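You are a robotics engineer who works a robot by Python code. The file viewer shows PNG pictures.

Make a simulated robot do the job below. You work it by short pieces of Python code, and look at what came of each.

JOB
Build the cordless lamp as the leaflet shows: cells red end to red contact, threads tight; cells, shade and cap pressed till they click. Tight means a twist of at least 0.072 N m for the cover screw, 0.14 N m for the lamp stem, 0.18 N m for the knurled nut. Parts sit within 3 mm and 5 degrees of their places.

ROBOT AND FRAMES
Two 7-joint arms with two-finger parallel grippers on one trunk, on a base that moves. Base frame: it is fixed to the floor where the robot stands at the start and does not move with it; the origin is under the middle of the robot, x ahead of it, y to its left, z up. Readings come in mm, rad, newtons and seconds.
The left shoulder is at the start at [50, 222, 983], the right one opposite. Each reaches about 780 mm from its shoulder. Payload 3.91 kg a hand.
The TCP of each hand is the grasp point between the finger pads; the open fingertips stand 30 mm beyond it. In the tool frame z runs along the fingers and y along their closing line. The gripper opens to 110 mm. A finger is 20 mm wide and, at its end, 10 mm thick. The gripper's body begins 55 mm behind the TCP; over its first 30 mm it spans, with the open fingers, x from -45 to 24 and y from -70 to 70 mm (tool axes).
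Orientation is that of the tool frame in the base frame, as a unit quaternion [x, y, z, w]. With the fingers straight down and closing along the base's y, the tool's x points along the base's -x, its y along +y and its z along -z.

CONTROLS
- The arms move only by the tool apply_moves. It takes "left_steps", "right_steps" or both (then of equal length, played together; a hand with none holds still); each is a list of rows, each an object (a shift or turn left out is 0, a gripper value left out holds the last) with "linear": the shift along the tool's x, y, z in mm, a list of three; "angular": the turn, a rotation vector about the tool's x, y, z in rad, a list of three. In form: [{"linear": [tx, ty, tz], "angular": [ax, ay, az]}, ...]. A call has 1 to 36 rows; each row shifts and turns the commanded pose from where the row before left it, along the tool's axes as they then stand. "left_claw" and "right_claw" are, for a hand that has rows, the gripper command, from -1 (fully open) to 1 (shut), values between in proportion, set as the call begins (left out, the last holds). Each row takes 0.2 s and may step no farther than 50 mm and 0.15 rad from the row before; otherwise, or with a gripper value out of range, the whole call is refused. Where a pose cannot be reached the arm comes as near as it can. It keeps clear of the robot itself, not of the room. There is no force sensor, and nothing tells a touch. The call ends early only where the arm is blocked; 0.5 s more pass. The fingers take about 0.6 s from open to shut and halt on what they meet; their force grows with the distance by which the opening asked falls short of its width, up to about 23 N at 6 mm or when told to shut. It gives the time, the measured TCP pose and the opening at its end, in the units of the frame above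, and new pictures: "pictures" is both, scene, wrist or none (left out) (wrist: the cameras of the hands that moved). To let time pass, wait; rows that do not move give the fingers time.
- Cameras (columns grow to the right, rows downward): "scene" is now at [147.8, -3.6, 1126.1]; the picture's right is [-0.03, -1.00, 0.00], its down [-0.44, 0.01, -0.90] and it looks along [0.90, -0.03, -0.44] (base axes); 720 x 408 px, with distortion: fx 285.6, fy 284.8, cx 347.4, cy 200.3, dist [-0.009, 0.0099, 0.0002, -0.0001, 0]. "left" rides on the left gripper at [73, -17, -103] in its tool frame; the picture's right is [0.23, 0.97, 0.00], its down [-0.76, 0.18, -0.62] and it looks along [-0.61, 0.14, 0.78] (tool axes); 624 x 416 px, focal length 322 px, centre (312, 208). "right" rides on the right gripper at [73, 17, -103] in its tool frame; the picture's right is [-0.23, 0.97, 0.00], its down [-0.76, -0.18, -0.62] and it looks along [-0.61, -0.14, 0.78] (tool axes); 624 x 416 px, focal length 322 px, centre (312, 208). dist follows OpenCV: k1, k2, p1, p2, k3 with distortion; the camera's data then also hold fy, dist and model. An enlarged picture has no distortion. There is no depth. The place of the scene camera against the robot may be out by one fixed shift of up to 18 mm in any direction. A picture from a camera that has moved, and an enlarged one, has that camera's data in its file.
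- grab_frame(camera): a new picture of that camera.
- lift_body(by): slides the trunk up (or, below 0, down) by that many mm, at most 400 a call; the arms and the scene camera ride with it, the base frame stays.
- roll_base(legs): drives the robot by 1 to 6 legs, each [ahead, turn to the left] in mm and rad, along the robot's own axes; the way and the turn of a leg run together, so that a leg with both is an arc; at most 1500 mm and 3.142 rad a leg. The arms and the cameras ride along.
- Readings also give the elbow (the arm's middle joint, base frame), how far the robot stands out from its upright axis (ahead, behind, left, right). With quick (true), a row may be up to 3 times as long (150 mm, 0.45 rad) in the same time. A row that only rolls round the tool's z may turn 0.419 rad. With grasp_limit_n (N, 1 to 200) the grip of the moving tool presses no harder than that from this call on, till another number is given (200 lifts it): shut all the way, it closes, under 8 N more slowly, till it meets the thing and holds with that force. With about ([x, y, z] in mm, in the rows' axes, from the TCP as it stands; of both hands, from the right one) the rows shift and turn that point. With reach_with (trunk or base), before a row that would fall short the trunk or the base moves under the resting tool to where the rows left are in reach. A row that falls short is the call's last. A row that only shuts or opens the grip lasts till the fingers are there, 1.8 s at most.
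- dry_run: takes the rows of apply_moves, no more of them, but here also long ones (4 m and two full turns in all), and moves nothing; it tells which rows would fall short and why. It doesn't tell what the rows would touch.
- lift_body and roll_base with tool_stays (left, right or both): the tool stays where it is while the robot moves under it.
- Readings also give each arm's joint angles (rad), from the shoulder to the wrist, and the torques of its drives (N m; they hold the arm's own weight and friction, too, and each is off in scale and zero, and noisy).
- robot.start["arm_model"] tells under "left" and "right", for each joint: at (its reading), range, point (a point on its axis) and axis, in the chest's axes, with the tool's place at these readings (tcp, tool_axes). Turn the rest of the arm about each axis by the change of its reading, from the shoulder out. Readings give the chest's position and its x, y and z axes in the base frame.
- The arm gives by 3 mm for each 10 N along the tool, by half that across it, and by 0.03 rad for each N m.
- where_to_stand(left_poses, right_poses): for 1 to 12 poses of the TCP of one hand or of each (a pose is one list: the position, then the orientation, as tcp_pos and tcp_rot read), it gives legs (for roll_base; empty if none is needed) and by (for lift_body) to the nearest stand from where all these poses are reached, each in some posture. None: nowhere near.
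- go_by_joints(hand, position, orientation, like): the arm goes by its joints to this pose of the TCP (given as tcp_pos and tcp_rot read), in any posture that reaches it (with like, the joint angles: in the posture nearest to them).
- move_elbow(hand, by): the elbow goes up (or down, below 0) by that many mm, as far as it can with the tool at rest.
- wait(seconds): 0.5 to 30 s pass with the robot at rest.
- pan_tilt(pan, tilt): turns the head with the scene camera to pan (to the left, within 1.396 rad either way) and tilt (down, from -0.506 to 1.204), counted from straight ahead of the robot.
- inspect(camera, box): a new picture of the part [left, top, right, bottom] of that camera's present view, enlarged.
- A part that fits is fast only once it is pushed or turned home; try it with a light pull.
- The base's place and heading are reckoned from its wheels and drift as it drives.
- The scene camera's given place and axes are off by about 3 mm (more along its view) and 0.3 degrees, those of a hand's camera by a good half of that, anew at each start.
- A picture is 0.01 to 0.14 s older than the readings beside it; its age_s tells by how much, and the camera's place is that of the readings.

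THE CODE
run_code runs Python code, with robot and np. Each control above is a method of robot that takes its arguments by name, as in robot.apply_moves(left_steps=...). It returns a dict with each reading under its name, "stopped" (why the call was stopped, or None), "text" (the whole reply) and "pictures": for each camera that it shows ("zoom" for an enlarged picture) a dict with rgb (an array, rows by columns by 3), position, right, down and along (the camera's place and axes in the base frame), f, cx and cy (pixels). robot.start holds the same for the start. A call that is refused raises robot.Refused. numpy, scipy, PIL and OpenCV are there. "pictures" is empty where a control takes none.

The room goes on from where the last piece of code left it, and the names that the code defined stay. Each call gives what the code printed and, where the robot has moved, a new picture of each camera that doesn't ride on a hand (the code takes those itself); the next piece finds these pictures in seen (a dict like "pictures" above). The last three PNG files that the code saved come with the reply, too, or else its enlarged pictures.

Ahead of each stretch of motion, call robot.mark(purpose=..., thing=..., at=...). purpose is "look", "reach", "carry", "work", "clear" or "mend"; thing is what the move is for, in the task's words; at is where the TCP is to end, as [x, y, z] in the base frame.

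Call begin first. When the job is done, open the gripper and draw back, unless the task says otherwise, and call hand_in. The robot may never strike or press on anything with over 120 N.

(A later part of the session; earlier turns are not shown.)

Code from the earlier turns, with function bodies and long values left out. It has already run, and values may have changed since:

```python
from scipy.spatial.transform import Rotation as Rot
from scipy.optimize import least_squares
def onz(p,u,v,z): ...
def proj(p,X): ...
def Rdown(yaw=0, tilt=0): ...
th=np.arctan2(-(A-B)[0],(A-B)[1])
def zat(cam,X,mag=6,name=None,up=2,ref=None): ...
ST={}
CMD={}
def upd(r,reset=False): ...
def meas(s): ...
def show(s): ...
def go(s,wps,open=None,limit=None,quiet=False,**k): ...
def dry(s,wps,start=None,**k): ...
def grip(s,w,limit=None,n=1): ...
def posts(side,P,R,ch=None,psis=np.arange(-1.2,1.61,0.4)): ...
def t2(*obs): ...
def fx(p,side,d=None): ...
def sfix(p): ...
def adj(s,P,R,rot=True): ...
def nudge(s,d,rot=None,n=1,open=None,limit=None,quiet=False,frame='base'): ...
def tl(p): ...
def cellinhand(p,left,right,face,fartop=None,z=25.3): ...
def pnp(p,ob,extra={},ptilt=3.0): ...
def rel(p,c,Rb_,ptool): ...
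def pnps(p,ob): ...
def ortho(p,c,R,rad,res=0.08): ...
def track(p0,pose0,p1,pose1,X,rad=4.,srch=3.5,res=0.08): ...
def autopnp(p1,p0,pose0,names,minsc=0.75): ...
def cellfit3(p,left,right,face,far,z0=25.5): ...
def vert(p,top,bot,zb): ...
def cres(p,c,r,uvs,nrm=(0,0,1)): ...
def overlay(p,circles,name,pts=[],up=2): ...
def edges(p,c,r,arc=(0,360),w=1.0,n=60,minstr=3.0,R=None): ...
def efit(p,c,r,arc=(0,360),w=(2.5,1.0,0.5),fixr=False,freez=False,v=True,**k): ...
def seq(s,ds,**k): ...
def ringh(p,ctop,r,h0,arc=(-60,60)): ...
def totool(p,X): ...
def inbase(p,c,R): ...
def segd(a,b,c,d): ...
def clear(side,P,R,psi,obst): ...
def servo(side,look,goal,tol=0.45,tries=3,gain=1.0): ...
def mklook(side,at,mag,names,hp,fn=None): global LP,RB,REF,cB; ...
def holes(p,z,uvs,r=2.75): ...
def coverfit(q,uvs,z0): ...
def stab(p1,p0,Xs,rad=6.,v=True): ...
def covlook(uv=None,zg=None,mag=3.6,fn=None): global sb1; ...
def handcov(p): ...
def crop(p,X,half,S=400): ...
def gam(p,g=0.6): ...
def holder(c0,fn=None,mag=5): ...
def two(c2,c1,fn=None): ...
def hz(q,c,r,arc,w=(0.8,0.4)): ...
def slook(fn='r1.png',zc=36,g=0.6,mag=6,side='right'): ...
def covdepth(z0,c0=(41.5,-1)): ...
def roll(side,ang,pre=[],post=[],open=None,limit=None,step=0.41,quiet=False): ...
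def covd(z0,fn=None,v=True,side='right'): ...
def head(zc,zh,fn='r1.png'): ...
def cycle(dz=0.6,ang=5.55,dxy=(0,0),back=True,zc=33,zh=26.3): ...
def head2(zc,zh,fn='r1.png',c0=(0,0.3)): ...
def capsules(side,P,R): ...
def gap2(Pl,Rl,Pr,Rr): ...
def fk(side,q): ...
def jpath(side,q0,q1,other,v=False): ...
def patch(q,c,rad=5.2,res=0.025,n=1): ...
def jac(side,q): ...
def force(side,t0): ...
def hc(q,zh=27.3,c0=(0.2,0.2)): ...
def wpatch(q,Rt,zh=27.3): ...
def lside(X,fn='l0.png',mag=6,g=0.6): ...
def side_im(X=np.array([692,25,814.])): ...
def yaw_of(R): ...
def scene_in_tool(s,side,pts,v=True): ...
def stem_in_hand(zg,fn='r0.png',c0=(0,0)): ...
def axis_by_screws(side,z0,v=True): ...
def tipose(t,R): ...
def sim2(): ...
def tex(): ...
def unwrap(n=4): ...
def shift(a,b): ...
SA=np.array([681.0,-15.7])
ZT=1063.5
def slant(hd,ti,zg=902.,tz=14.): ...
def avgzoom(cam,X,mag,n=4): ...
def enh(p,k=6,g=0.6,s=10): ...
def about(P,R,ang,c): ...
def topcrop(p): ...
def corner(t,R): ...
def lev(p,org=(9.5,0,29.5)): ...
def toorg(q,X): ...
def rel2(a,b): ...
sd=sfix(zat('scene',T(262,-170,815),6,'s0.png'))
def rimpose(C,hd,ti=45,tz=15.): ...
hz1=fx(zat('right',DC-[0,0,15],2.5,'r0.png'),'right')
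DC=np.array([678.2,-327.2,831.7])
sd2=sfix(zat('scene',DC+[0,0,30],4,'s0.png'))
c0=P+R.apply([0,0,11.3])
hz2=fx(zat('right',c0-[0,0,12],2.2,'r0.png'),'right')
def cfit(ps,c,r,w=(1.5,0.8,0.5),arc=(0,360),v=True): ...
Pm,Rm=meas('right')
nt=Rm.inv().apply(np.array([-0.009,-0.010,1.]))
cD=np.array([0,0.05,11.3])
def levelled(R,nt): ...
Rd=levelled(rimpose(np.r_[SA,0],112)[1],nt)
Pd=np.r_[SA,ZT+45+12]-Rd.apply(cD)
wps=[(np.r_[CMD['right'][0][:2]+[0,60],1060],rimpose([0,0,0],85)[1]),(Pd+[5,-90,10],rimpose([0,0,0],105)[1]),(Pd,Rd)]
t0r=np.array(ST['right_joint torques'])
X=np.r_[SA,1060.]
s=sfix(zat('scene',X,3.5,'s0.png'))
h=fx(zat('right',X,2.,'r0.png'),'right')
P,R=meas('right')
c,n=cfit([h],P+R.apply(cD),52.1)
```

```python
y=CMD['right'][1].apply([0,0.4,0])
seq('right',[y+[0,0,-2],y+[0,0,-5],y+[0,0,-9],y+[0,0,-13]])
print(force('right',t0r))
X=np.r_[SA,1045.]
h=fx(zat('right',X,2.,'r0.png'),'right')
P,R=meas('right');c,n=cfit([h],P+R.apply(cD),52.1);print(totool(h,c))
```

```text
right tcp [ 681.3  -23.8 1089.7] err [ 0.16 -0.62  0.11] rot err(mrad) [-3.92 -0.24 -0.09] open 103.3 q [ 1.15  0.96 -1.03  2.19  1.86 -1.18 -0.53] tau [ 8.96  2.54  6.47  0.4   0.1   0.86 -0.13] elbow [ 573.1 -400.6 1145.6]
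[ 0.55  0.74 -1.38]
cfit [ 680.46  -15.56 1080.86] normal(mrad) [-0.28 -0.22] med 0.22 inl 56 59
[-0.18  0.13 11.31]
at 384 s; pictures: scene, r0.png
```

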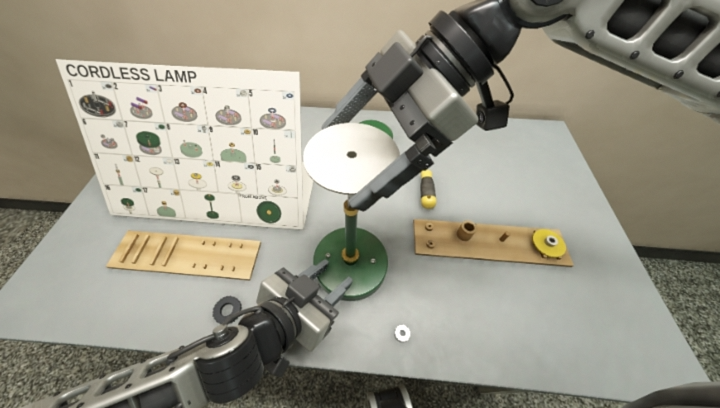

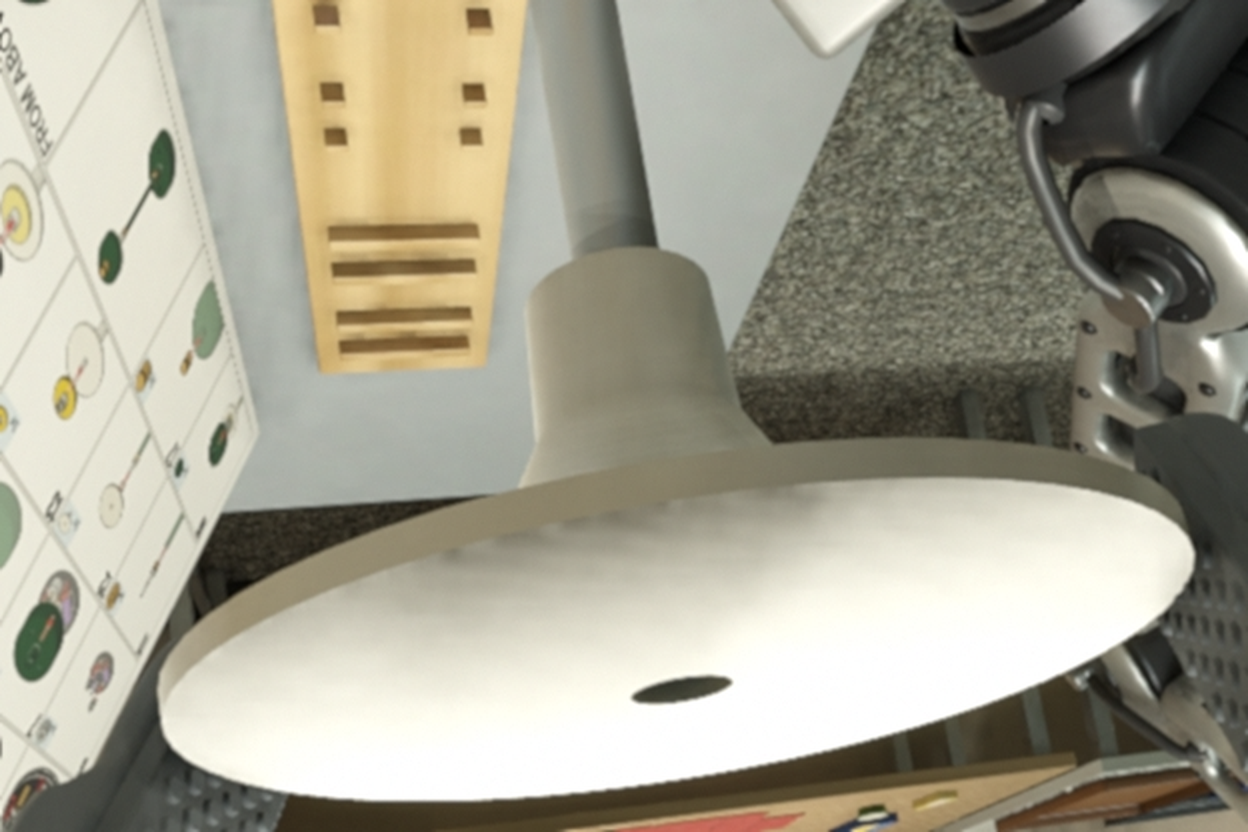

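```python
P,R=CMD['right']
go('right',[(P+[-0.2,0.2,-49.5],R)],v=12)
print(force('right',t0r))
X=np.r_[SA,1005.]
h=fx(zat('right',X,2.,'r0.png'),'right')
P,R=meas('right');c,n=cfit([h],P+R.apply(cD),52.1);print(totool(h,c))
```

```text
right tcp [ 681.7  -23.8 1040.9] err [ 0.76 -0.82  0.81] rot err(mrad) [-3.77 -2.86 -1.15] open 103.3 q [ 1.05  0.97 -1.11  2.18  1.76 -1.09 -0.61] tau [ 8.87  3.    6.71  0.92  0.17  1.   -0.03] elbow [ 559.8 -404.2 1131.6]
[ 0.24  0.72 -0.43]
cfit [ 680.3   -15.14 1031.01] normal(mrad) [-3.19  3.05] med 0.15 inl 54 57
[-0.17  0.14 11.33]
at 386 s; pictures: scene, r0.png
```

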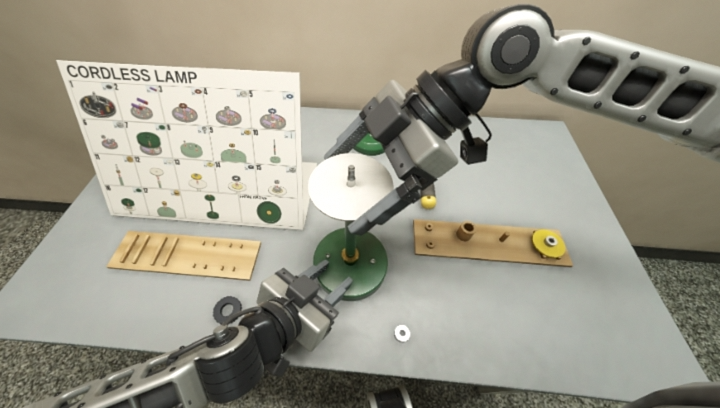

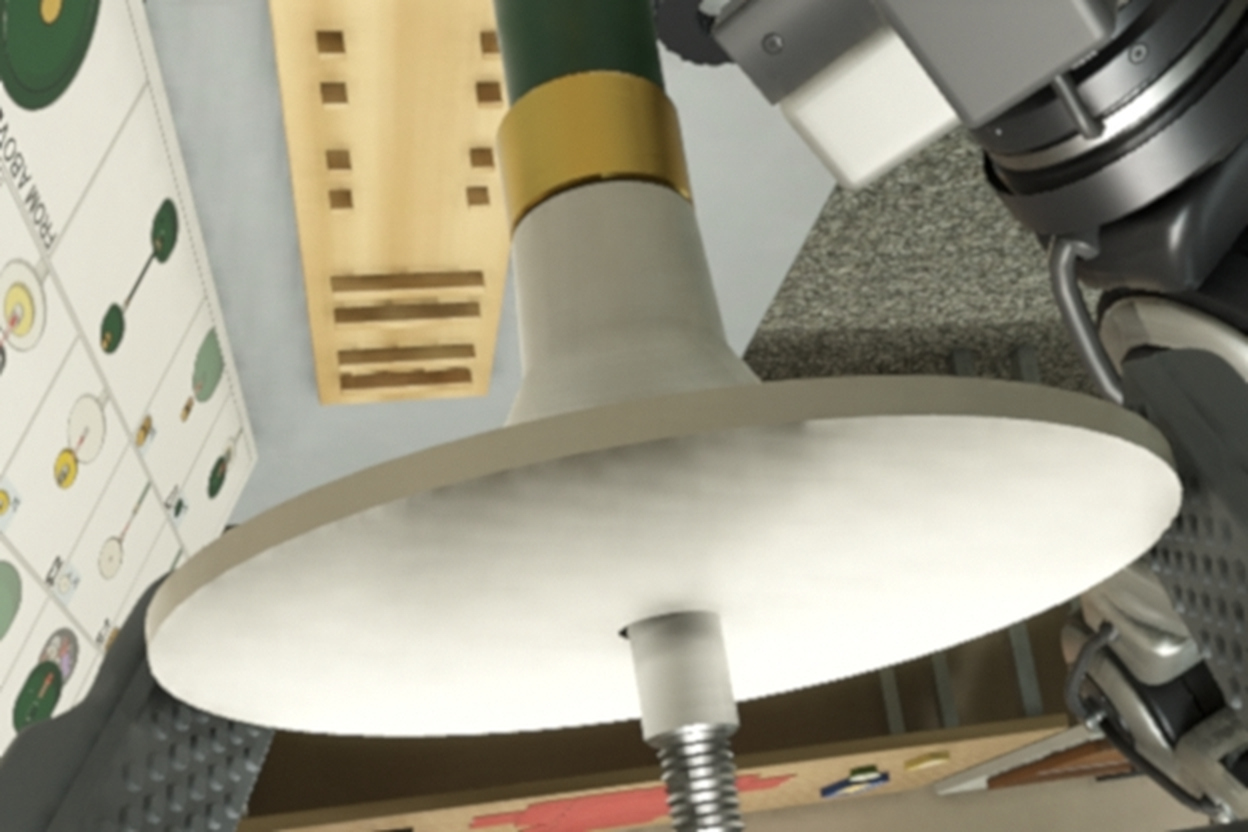

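```python
nudge('right',[0,0,-0.9])
robot.mark(purpose='clear',thing='diffuser',at=[float(x) for x in CMD['right'][0]])
grip('right',110)
h=fx(zat('right',np.r_[SA,1005.],2.,'r0.png'),'right')
P,R=meas('right');cdf,n=cfit([h],P+R.apply(cD),52.1)
sl=sfix(zat('scene',[653,-412,800],6,'s0.png'))
ch,r=efit(sl,[653.2,-412,803],10,w=(1.5,.8,.4))
print(onz(sl,720/2,411/2,803.))
for z in (793,796):
    efit(sl,[ch[0],ch[1],z],30,w=(3,1.5,.6),arc=(100,260))
posts('right',*corner([653,-412,796],Rdown(th+np.radians(90),np.radians(45))),psis=[0,.4,.6,.8])
posts('right',*corner([653,-412,796],Rdown(th+np.radians(65),np.radians(45))),psis=[0,.4,.6,.8])
```

```text
right tcp [ 681.9  -23.3 1039.5] err [ 0.96 -0.32  0.31] rot err(mrad) [-3.77 -2.86 -1.15] open 103.3 q [ 1.05  0.98 -1.11  2.18  1.76 -1.09 -0.61] tau [ 8.8   3.35  6.62  0.56  0.04  0.86 -0.1 ] elbow [ 561.3 -403.7 1130.8]
right tcp [ 682.4  -23.  1039.9] err [ 1.46 -0.02  0.71] rot err(mrad) [-1.83 -4.59 -0.33] open 110.1 q [ 1.05  0.97 -1.11  2.18  1.76 -1.09 -0.61] tau [8.28 3.14 6.77 2.13 0.31 0.59 0.  ] elbow [ 561.3 -403.7 1130.8]
cfit [ 680.53  -14.57 1030.4 ] normal(mrad) [0.35 8.22] med 0.44 inl 34 41
efit [ 653.2 -412.   803. ] r 10.0 n 60 inl 58 med 0.68
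[ 659.3  -410.32  803.  ]
efit [ 653.3  -411.75  793.  ] r 30.063 n 26 inl 24 med 0.2
efit [ 652.21 -409.18  796.  ] r 29.878 n 26 inl 24 med 0.23
0 elb [  -2. -322. 1083.] [-0.29  1.12  0.02  1.17  2.06 -1.35 -1.95] | [-0.29  1.12  0.02  1.17 -1.08  1.35  1.19]
0.4 elb [  26. -333. 1132.] [-0.16  1.33 -0.45  1.17  2.44 -1.17 -2.1 ] | [-0.16  1.33 -0.45  1.17 -0.7   1.17  1.04]
0.6 elb [  45. -332. 1153.] [ 0.2   1.41 -0.96  1.17  2.65 -1.11 -2.2 ] | [ 0.2   1.41 -0.96  1.17 -0.49  1.11  0.94]
0.8 elb [  66. -327. 1173.] [ 0.93  1.43 -1.86  1.17 -0.27  1.07  0.82]
0 elb [ -68. -328. 1082.] [-0.69  1.    0.37  1.45  2.04 -1.   -1.61] | [-0.69  1.    0.37  1.45 -1.1   1.    1.53]
0.4 elb [ -32. -348. 1140.] [-0.86  1.25  0.22  1.45  2.47 -0.79 -1.83] | [-0.86  1.25  0.22  1.45 -0.67  0.79  1.31]
0.6 elb [  -8. -350. 1167.] [-0.96  1.38  0.17  1.45  2.74 -0.72 -2.  ] | [-0.96  1.38  0.17  1.45 -0.4   0.72  1.15]
0.8 elb [  19. -346. 1189.]
at 387 s; pictures: scene, r0.png, s0.png
```

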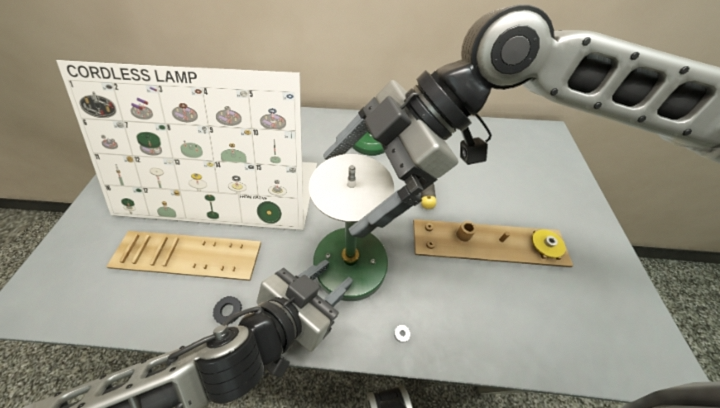

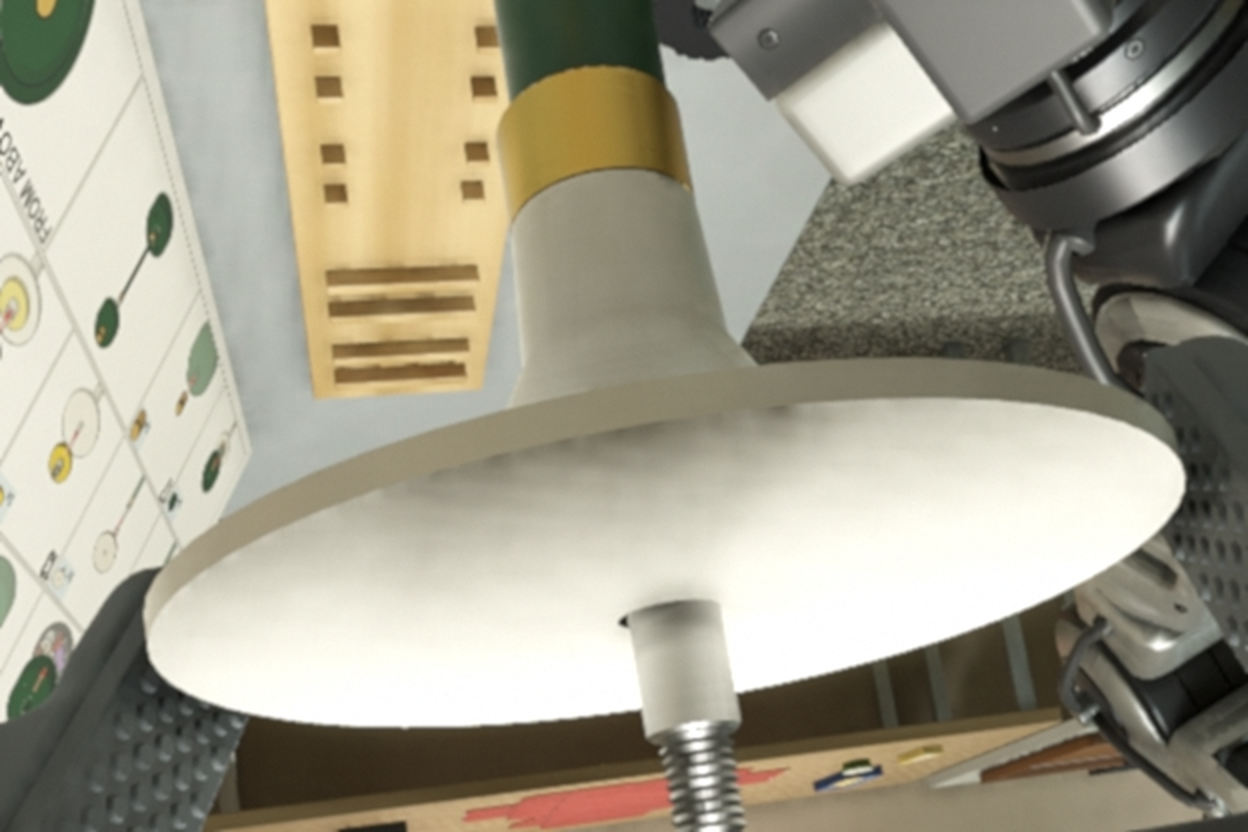

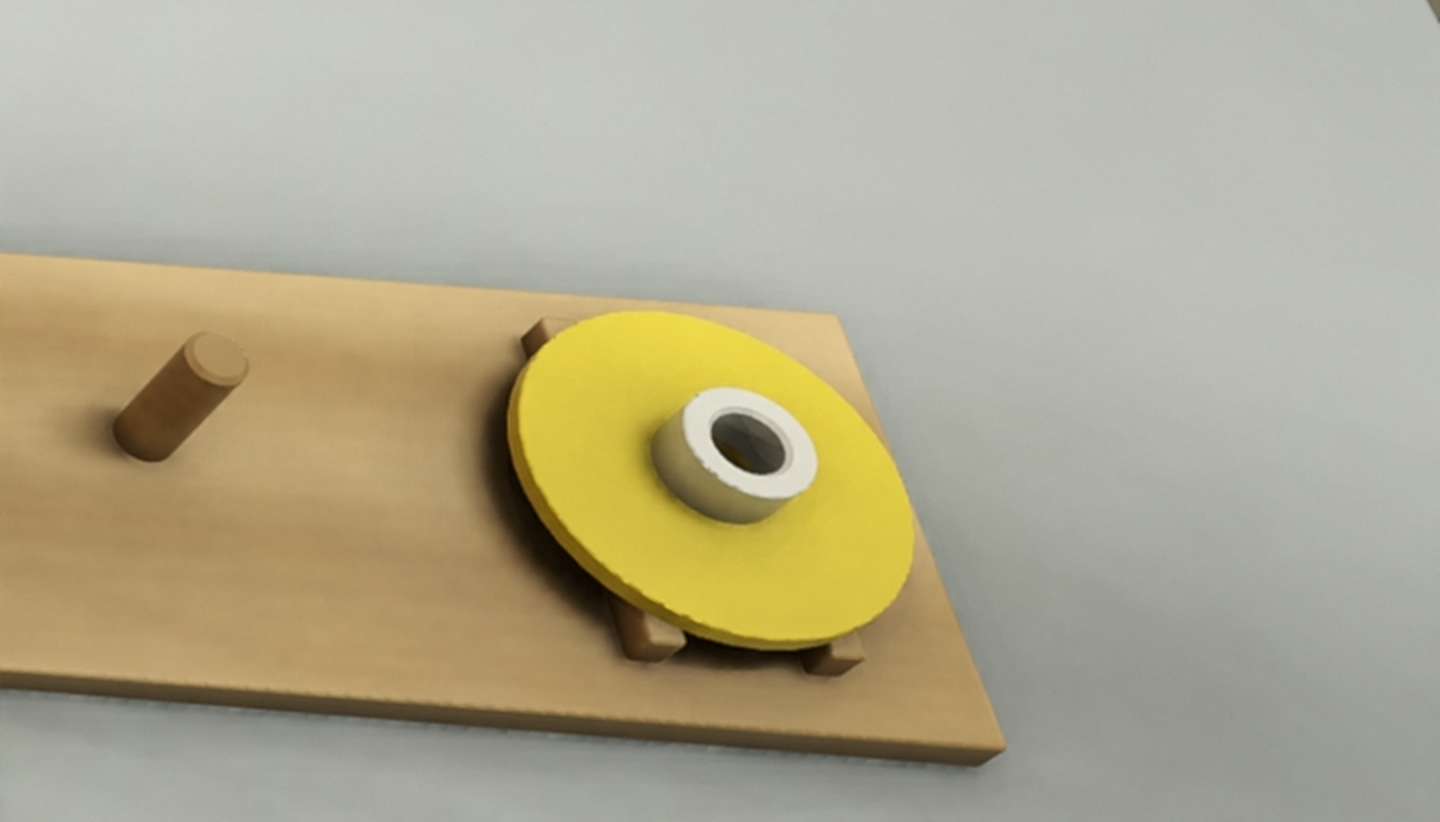

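```python
P,R=CMD['right'];hdir=R.apply([0,0,1]);hdir[2]=0;hdir/=np.linalg.norm(hdir)
LB=np.array([653.,-412.,795.])
Rg=Rdown(th+np.radians(88),np.radians(45));Pg,_=corner(LB+[0,0,1.5],Rg)
Pp=Pg-Rg.apply([0,0,30])+[0,0,8]
wps=[(P-75*hdir+[0,0,15],R),(Pp+[0,25,40],Rg),(Pp,Rg)]
dry('right',wps+[(Pg,Rg)])
robot.mark(purpose='reach',thing='LED board',at=[float(x) for x in Pg])
go('right',wps,ease=2.5)
h1=fx(zat('right',LB,2.5,'r0.png'),'right')
s1=sfix(zat('scene',LB,6,'s0.png'))
```

```text
14 every row is in reach
right tcp [ 643.6 -445.8  852.7] err [ 1.29 -0.1  -0.59] rot err(mrad) [ 3.55 -4.82  5.85] open 110.1 q [ 0.61  1.52 -1.44  1.2   2.79 -1.13 -2.25] tau [ 3.77 11.97  4.7  -0.51  0.45 -0.29 -0.05] elbow [ 420.  -468.2 1186.2]
at 390 s; pictures: scene, r0.png, s0.png
```

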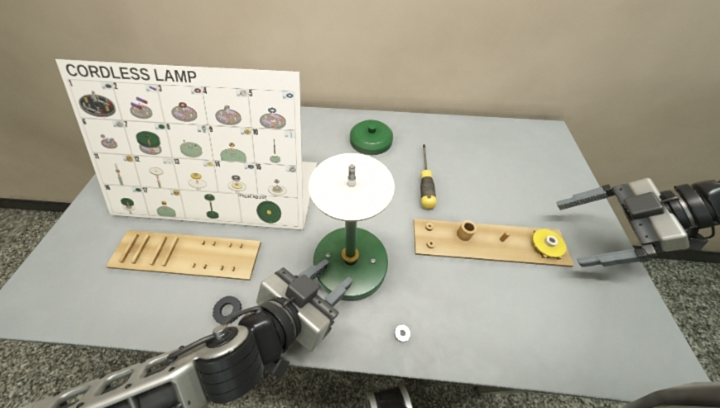

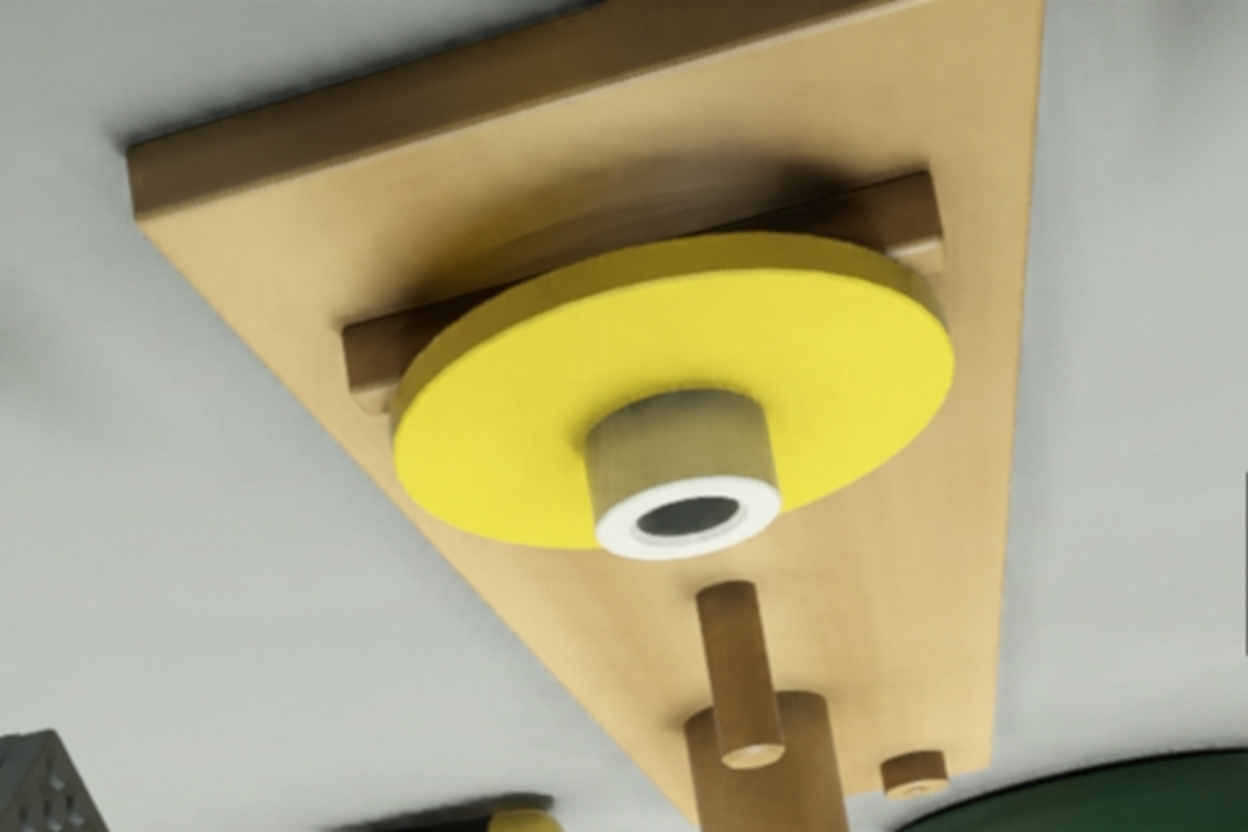

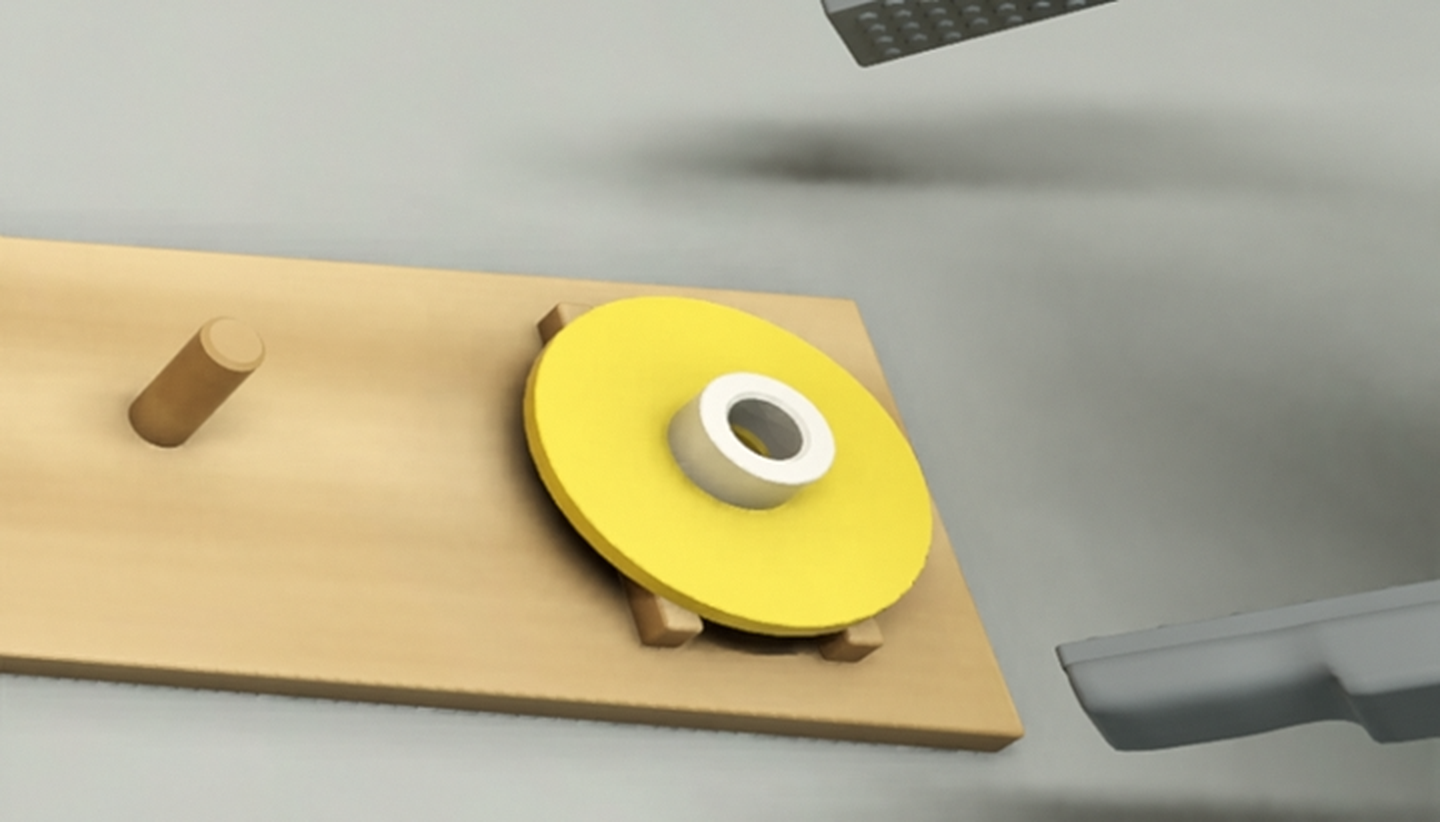

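```python
X,e=t2((h1,688,517),(s1,767,429));print(X,e)
c1,_=efit(h1,X,10,w=(1.,.5,.3),freez=True)
c2,_=efit(h1,[X[0],X[1],X[2]-10],30,w=(2,1.,.5),freez=True,arc=[(-150,150)])
overlay(h1,[(c1,10),(c2,30),(c2,10),(c2-[0,0,4],30)],'r0.png')
```

```text
[ 650.62 -407.1   807.89] [0.59, 0.59]
efit [ 648.81 -410.36  809.45] r 10 n 60 inl 59 med 0.67
efit [ 649.39 -408.76  798.69] r 30 n 50 inl 47 med 0.61
at 390 s; pictures: r0.png
```

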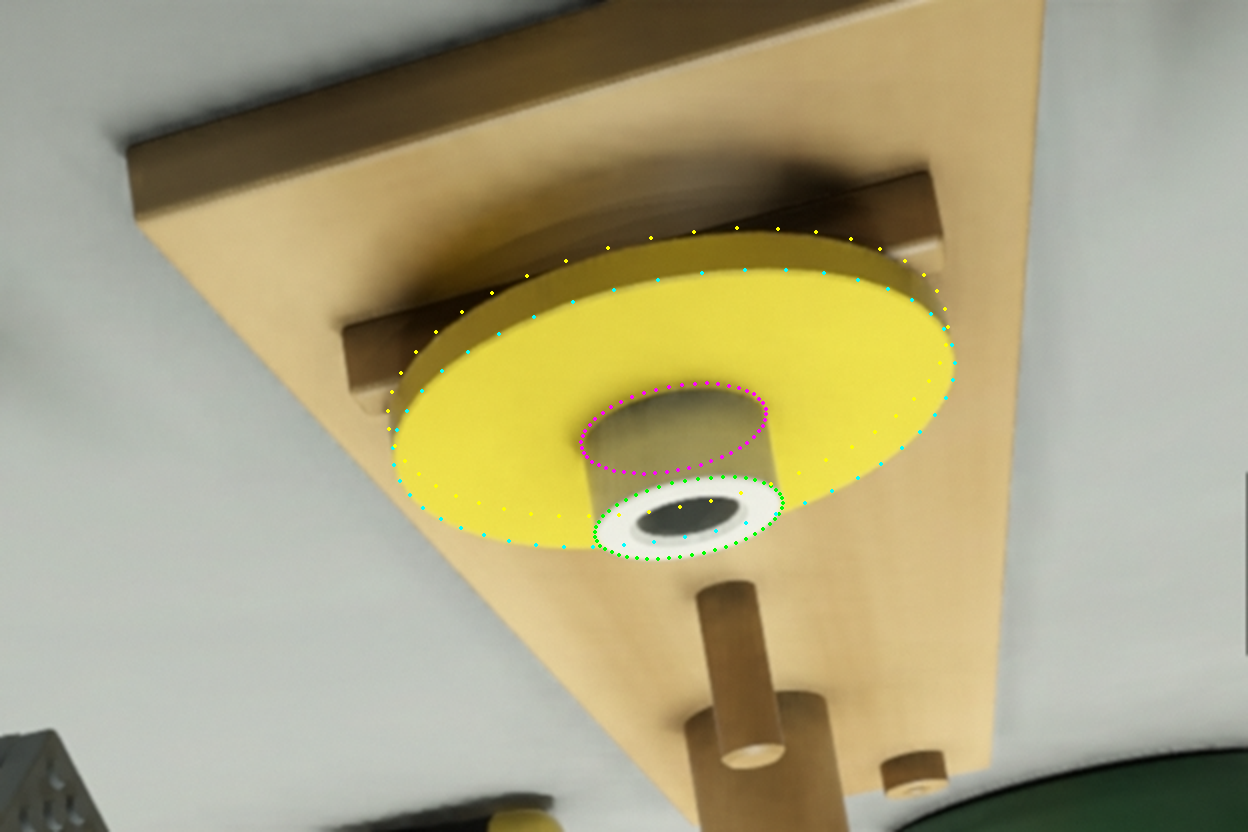

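```python
LB=np.array([649.7,-408.2,798.5])
Pg,_=corner(LB+[0,0,1.8],Rg)
robot.mark(purpose='reach',thing='LED board',at=[float(x) for x in Pg])
go('right',[(Pg+[-0.8,0,0],Rg)],open=36,n=5)
h1=fx(zat('right',LB,2.5,'r0.png'),'right')
c2,_=efit(h1,LB,30,w=(2,1.,.5),freez=True,arc=[(-95,95)])
c1,_=efit(h1,LB+[0,0,10],10,w=(1.5,.7,.3),freez=True)
q=lev(h1);print(toorg(q,c2),toorg(q,c1))
```

```text
right tcp [ 646.3 -420.6  829.5] err [1.68 1.08 1.62] rot err(mrad) [ 1.3  -2.28  0.52] open 64.0 q [ 0.58  1.48 -1.45  1.24  2.8  -1.03 -2.26] tau [ 3.86 11.85  4.89 -0.26  0.45 -0.32 -0.07] elbow [ 429.6 -469.5 1175.4]
efit [ 649.74 -410.43  798.44] r 30 n 27 inl 25 med 0.33
efit [ 647.87 -414.18  809.93] r 10 n 49 inl 41 med 0.55
[-1.75 -0.51 -1.47] [-5.89  0.16 10.02]
at 392 s; pictures: scene, r0.png
```

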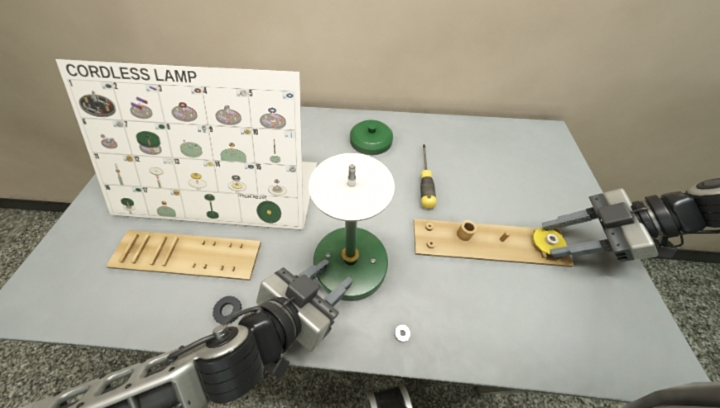

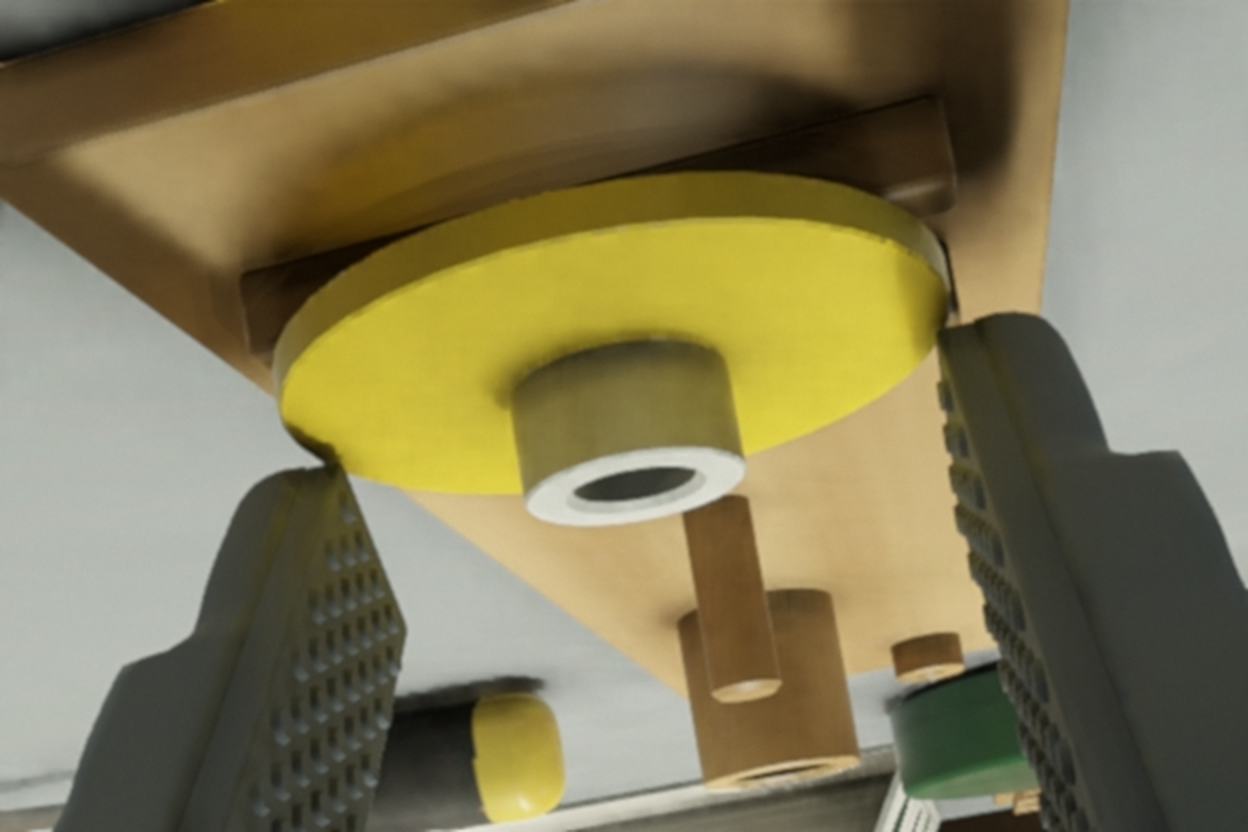

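```python
r=robot.grab_frame(camera='right');print(r.get('right_opening'),r.get('right_tcp_pos'))
h1=fx(zat('right',LB,2.5,'r0.png'),'right')
c2,_=efit(h1,LB,30,w=(2,1.,.5),freez=True,arc=[(-95,95)])
q=lev(h1);print(toorg(q,c2))
s1=sfix(zat('scene',LB,6,'s0.png'))
```

```text
None None
efit [ 650.4  -404.59  796.82] r 30 n 11 inl 4 med 2.25
[ 4.23  0.45 -3.25]
at 392 s; pictures: r0.png, s0.png
```

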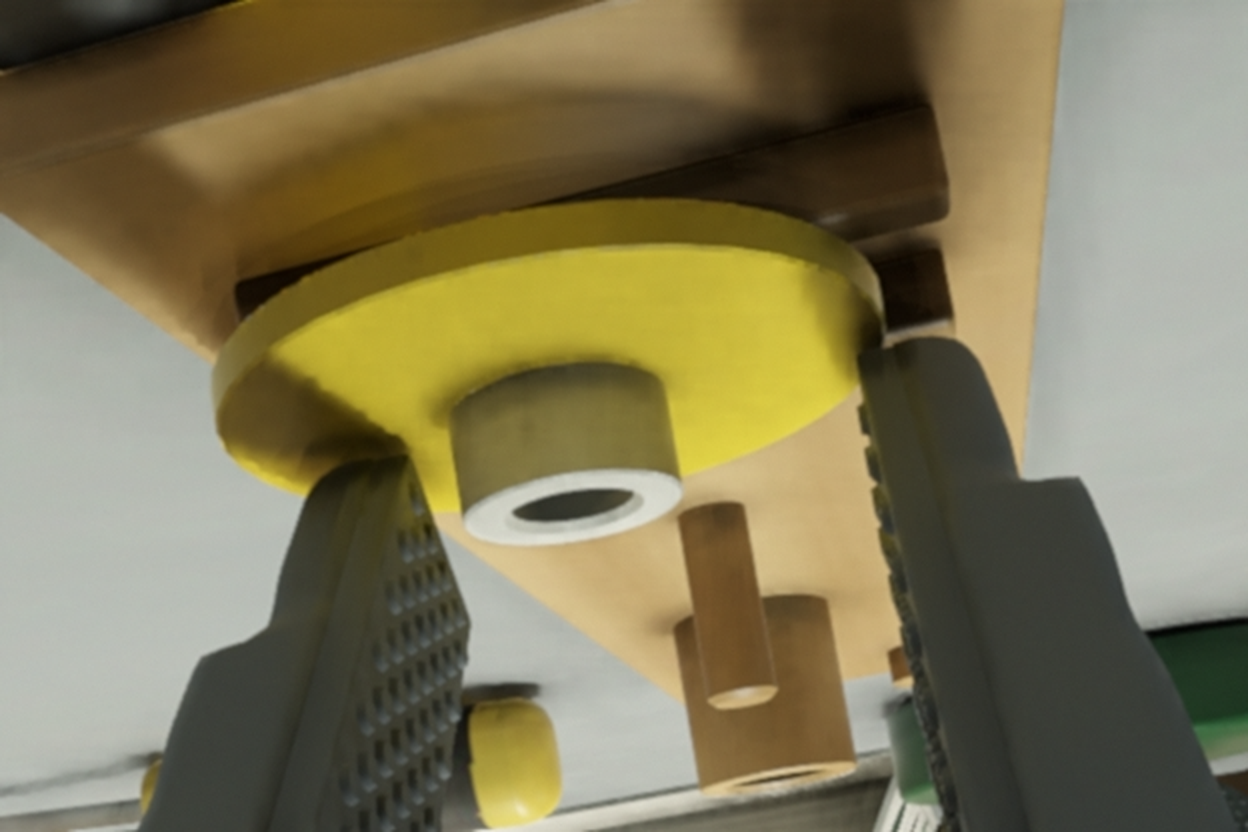

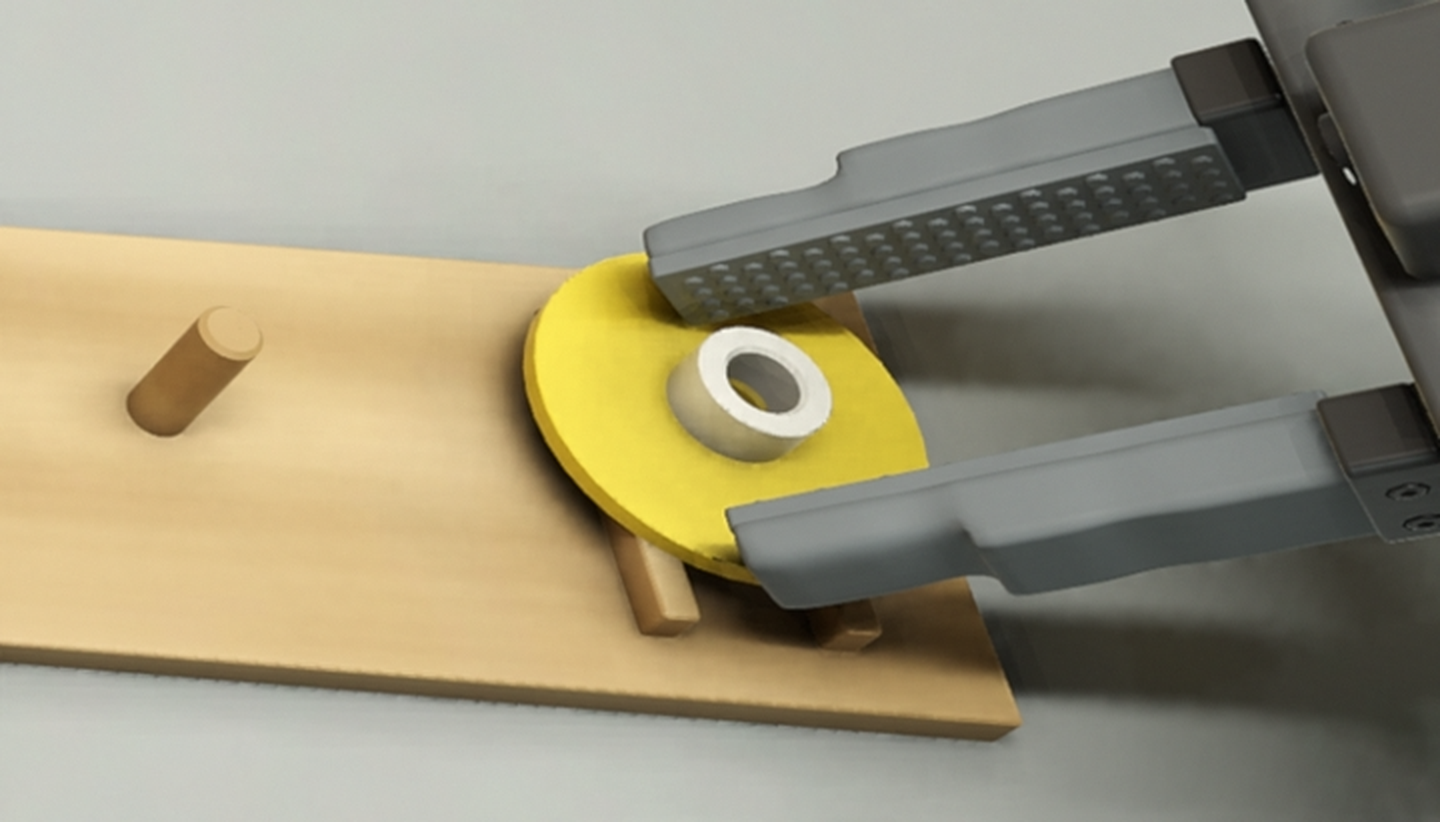

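```python
upd(robot.wait(seconds=0.5));show('right')
h1=fx(zat('right',LB,2.5,None),'right')
X=onz(h1,572/2,506/2,808.6);print(X)
c2,n=cfit([h1],[X[0],X[1],798.5],30,w=(3,2,1,.5),arc=(-100,100))
c3,_=efit(h1,c2,30,w=(1.,.5),freez=True,arc=[(-95,95)])
q=lev(h1);print(toorg(q,c2),toorg(q,c3))
cs,_=efit(s1,onz(s1,765/2,382/2,807.5),10,w=(1,.5));print(cs)
P,R=h1['tool'];w=ST['right_opening']/2
overlay(h1,[(c3,30),(c3+[0,0,10],9.8)],'r0.png',pts=[P+R.apply([10,w,30]),P+R.apply([10,-w,30])])
```

```text
right tcp [ 646.6 -420.7  829.7] err [1.98 0.98 1.82] rot err(mrad) [ 4.55 -5.43 -0.79] open 36.3 q [ 0.58  1.48 -1.45  1.24  2.8  -1.04 -2.26] tau [ 4.11 11.16  4.47 -0.59  0.27 -0.07 -0.09] elbow [ 427.6 -464.9 1170.2]
[ 654.86 -412.51  808.6 ]
cfit [ 655.95 -412.43  798.49] normal(mrad) [-0.82  2.96] med 0.32 inl 22 28
efit [ 655.97 -412.36  798.52] r 30 n 27 inl 22 med 0.44
[-1.47 -6.84 -1.49] [-1.4  -6.84 -1.45]
efit [ 657.46 -411.72  807.5 ] r 9.981 n 60 inl 60 med 0.21
[ 657.46 -411.72  807.5 ]
at 393 s; pictures: scene, r0.png
```

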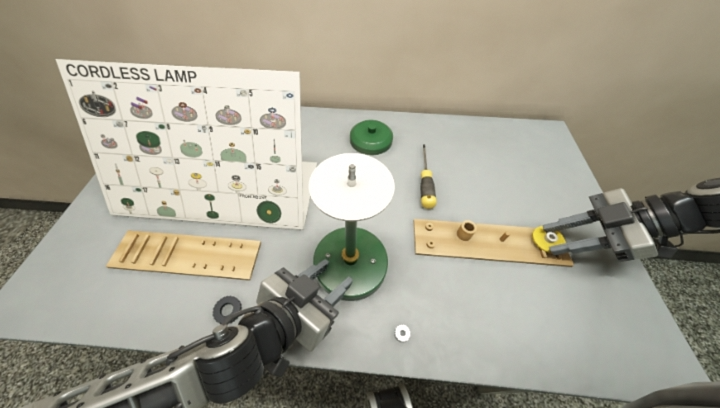

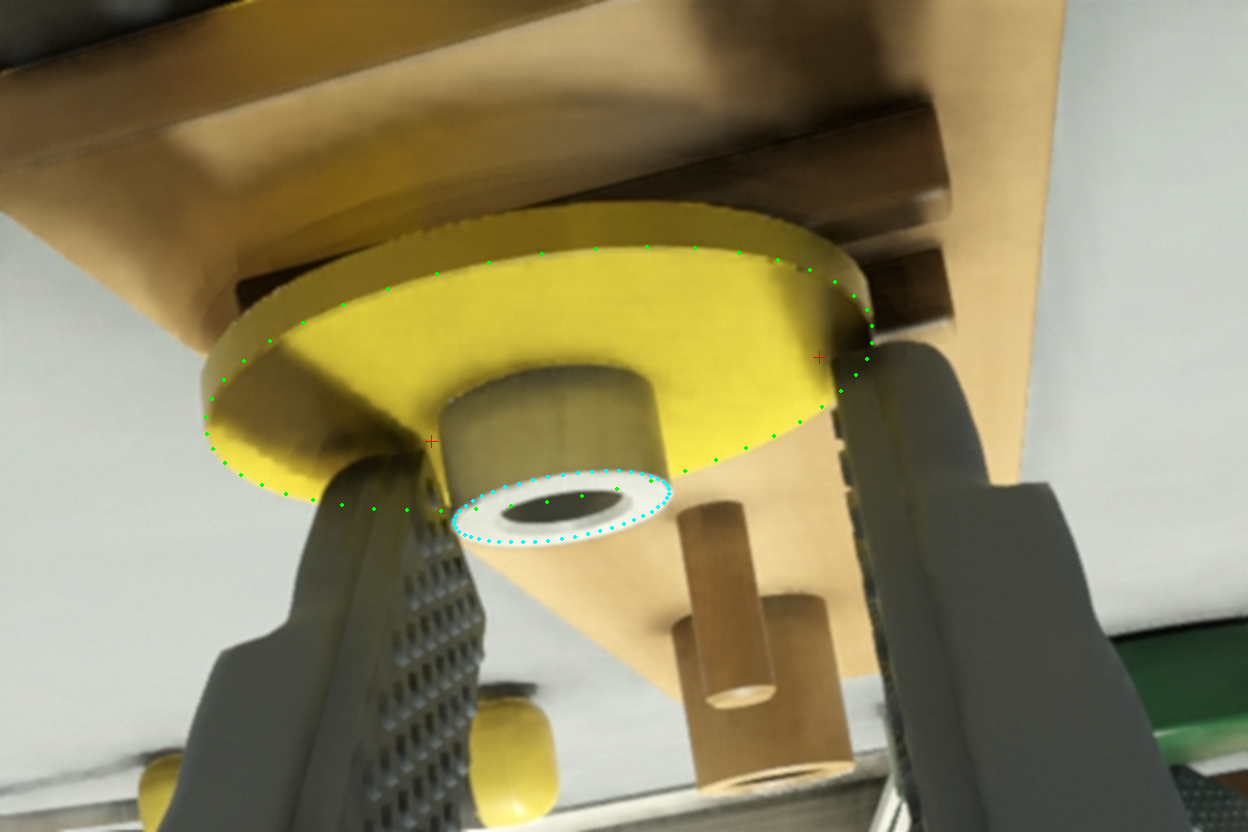

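```python
robot.mark(purpose='mend',thing='LED board',at=[float(x) for x in CMD['right'][0]+q['Q'].apply([-1.4,-6.8,1.3])])
d=q['Q'].apply([-1.4,-6.6,0])
seq('right',[[0,0,1.5],d*0.5+[0,0,1.5],d+[0,0,1.5]])
h1=fx(zat('right',LB,2.5,'r0.png'),'right')
c3,_=efit(h1,c3,30,w=(2,1.,.5),freez=True,arc=[(-95,95)])
q=lev(h1);print(toorg(q,c3))
```

```text
right tcp [ 652.6 -425.8  829.9] err [ 2.1  -0.81  0.52] rot err(mrad) [ 1.13 -3.35  3.1 ] open 36.0 q [ 0.59  1.46 -1.44  1.21  2.79 -1.06 -2.24] tau [ 4.76 11.16  4.94 -0.79  0.4  -0.48 -0.05] elbow [ 429.8 -466.7 1171.4]
efit [ 656.95 -412.02  797.47] r 30 n 27 inl 26 med 0.5
[ 0.55  0.17 -2.9 ]
at 394 s; pictures: scene, r0.png
```

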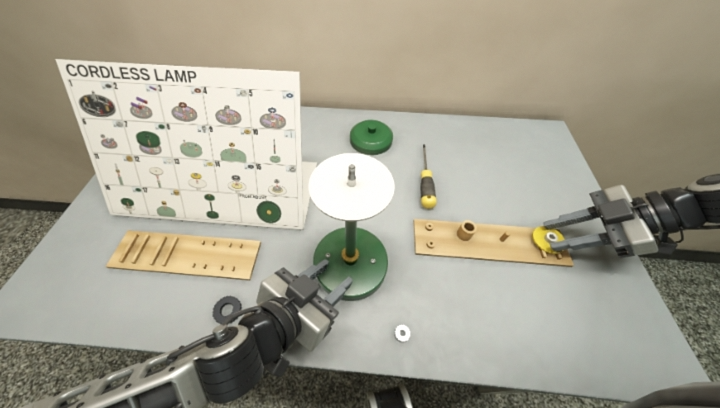

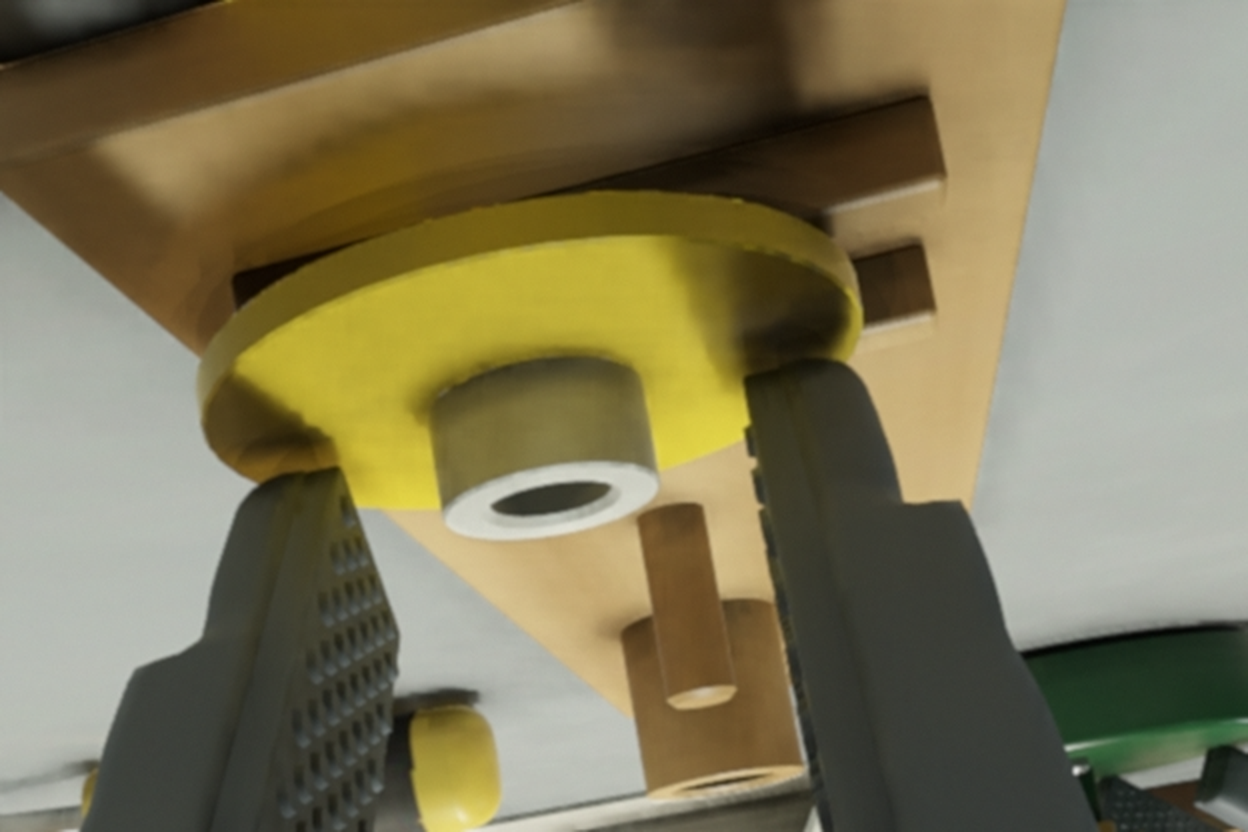

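```python
robot.mark(purpose='reach',thing='LED board',at=[float(x) for x in CMD['right'][0]])
grip('right',0,limit=16,n=1)
if ST['right_opening']>22: grip('right',0,n=1)
robot.mark(purpose='carry',thing='LED board',at=[float(x) for x in corner(np.r_[SA,1037.5],Rdown(th+np.radians(105),np.radians(45)))[0]])
P,R=CMD['right']
go('right',[(P+[0,0,25],R)],v=15)
X=c3+[0,0,25]
h1=fx(zat('right',X,2.5,'r0.png'),'right')
c4,n4=cfit([h1],X,30,w=(2,1,.5),arc=(-95,95))
q=lev(h1);print(toorg(q,c4))
s1=sfix(zat('scene',X,6,'s0.png'))
```

```text
right tcp [ 652.7 -425.7  830.3] err [ 2.2  -0.71  0.92] rot err(mrad) [ 2.44 -6.97  0.09] open 19.1 q [ 0.59  1.46 -1.44  1.21  2.79 -1.06 -2.25] tau [ 3.56 11.66  4.26 -0.47  0.11 -0.27 -0.05] elbow [ 429.8 -466.7 1171.4]
right tcp [ 652.5 -425.   853.9] err [ 2.   -0.01 -0.48] rot err(mrad) [ 1.35 -5.48  0.54] open 19.0 q [ 0.61  1.53 -1.42  1.29  2.76 -1.06 -2.2 ] tau [ 4.75 11.28  5.33 -0.75  0.55 -0.44 -0.09] elbow [ 417.4 -465.3 1188.5]
cfit [ 656.06 -410.71  822.57] normal(mrad) [-0.9   2.73] med 0.24 inl 24 25
[ 0.32  0.08 -3.32]
at 395 s; pictures: scene, r0.png, s0.png
```

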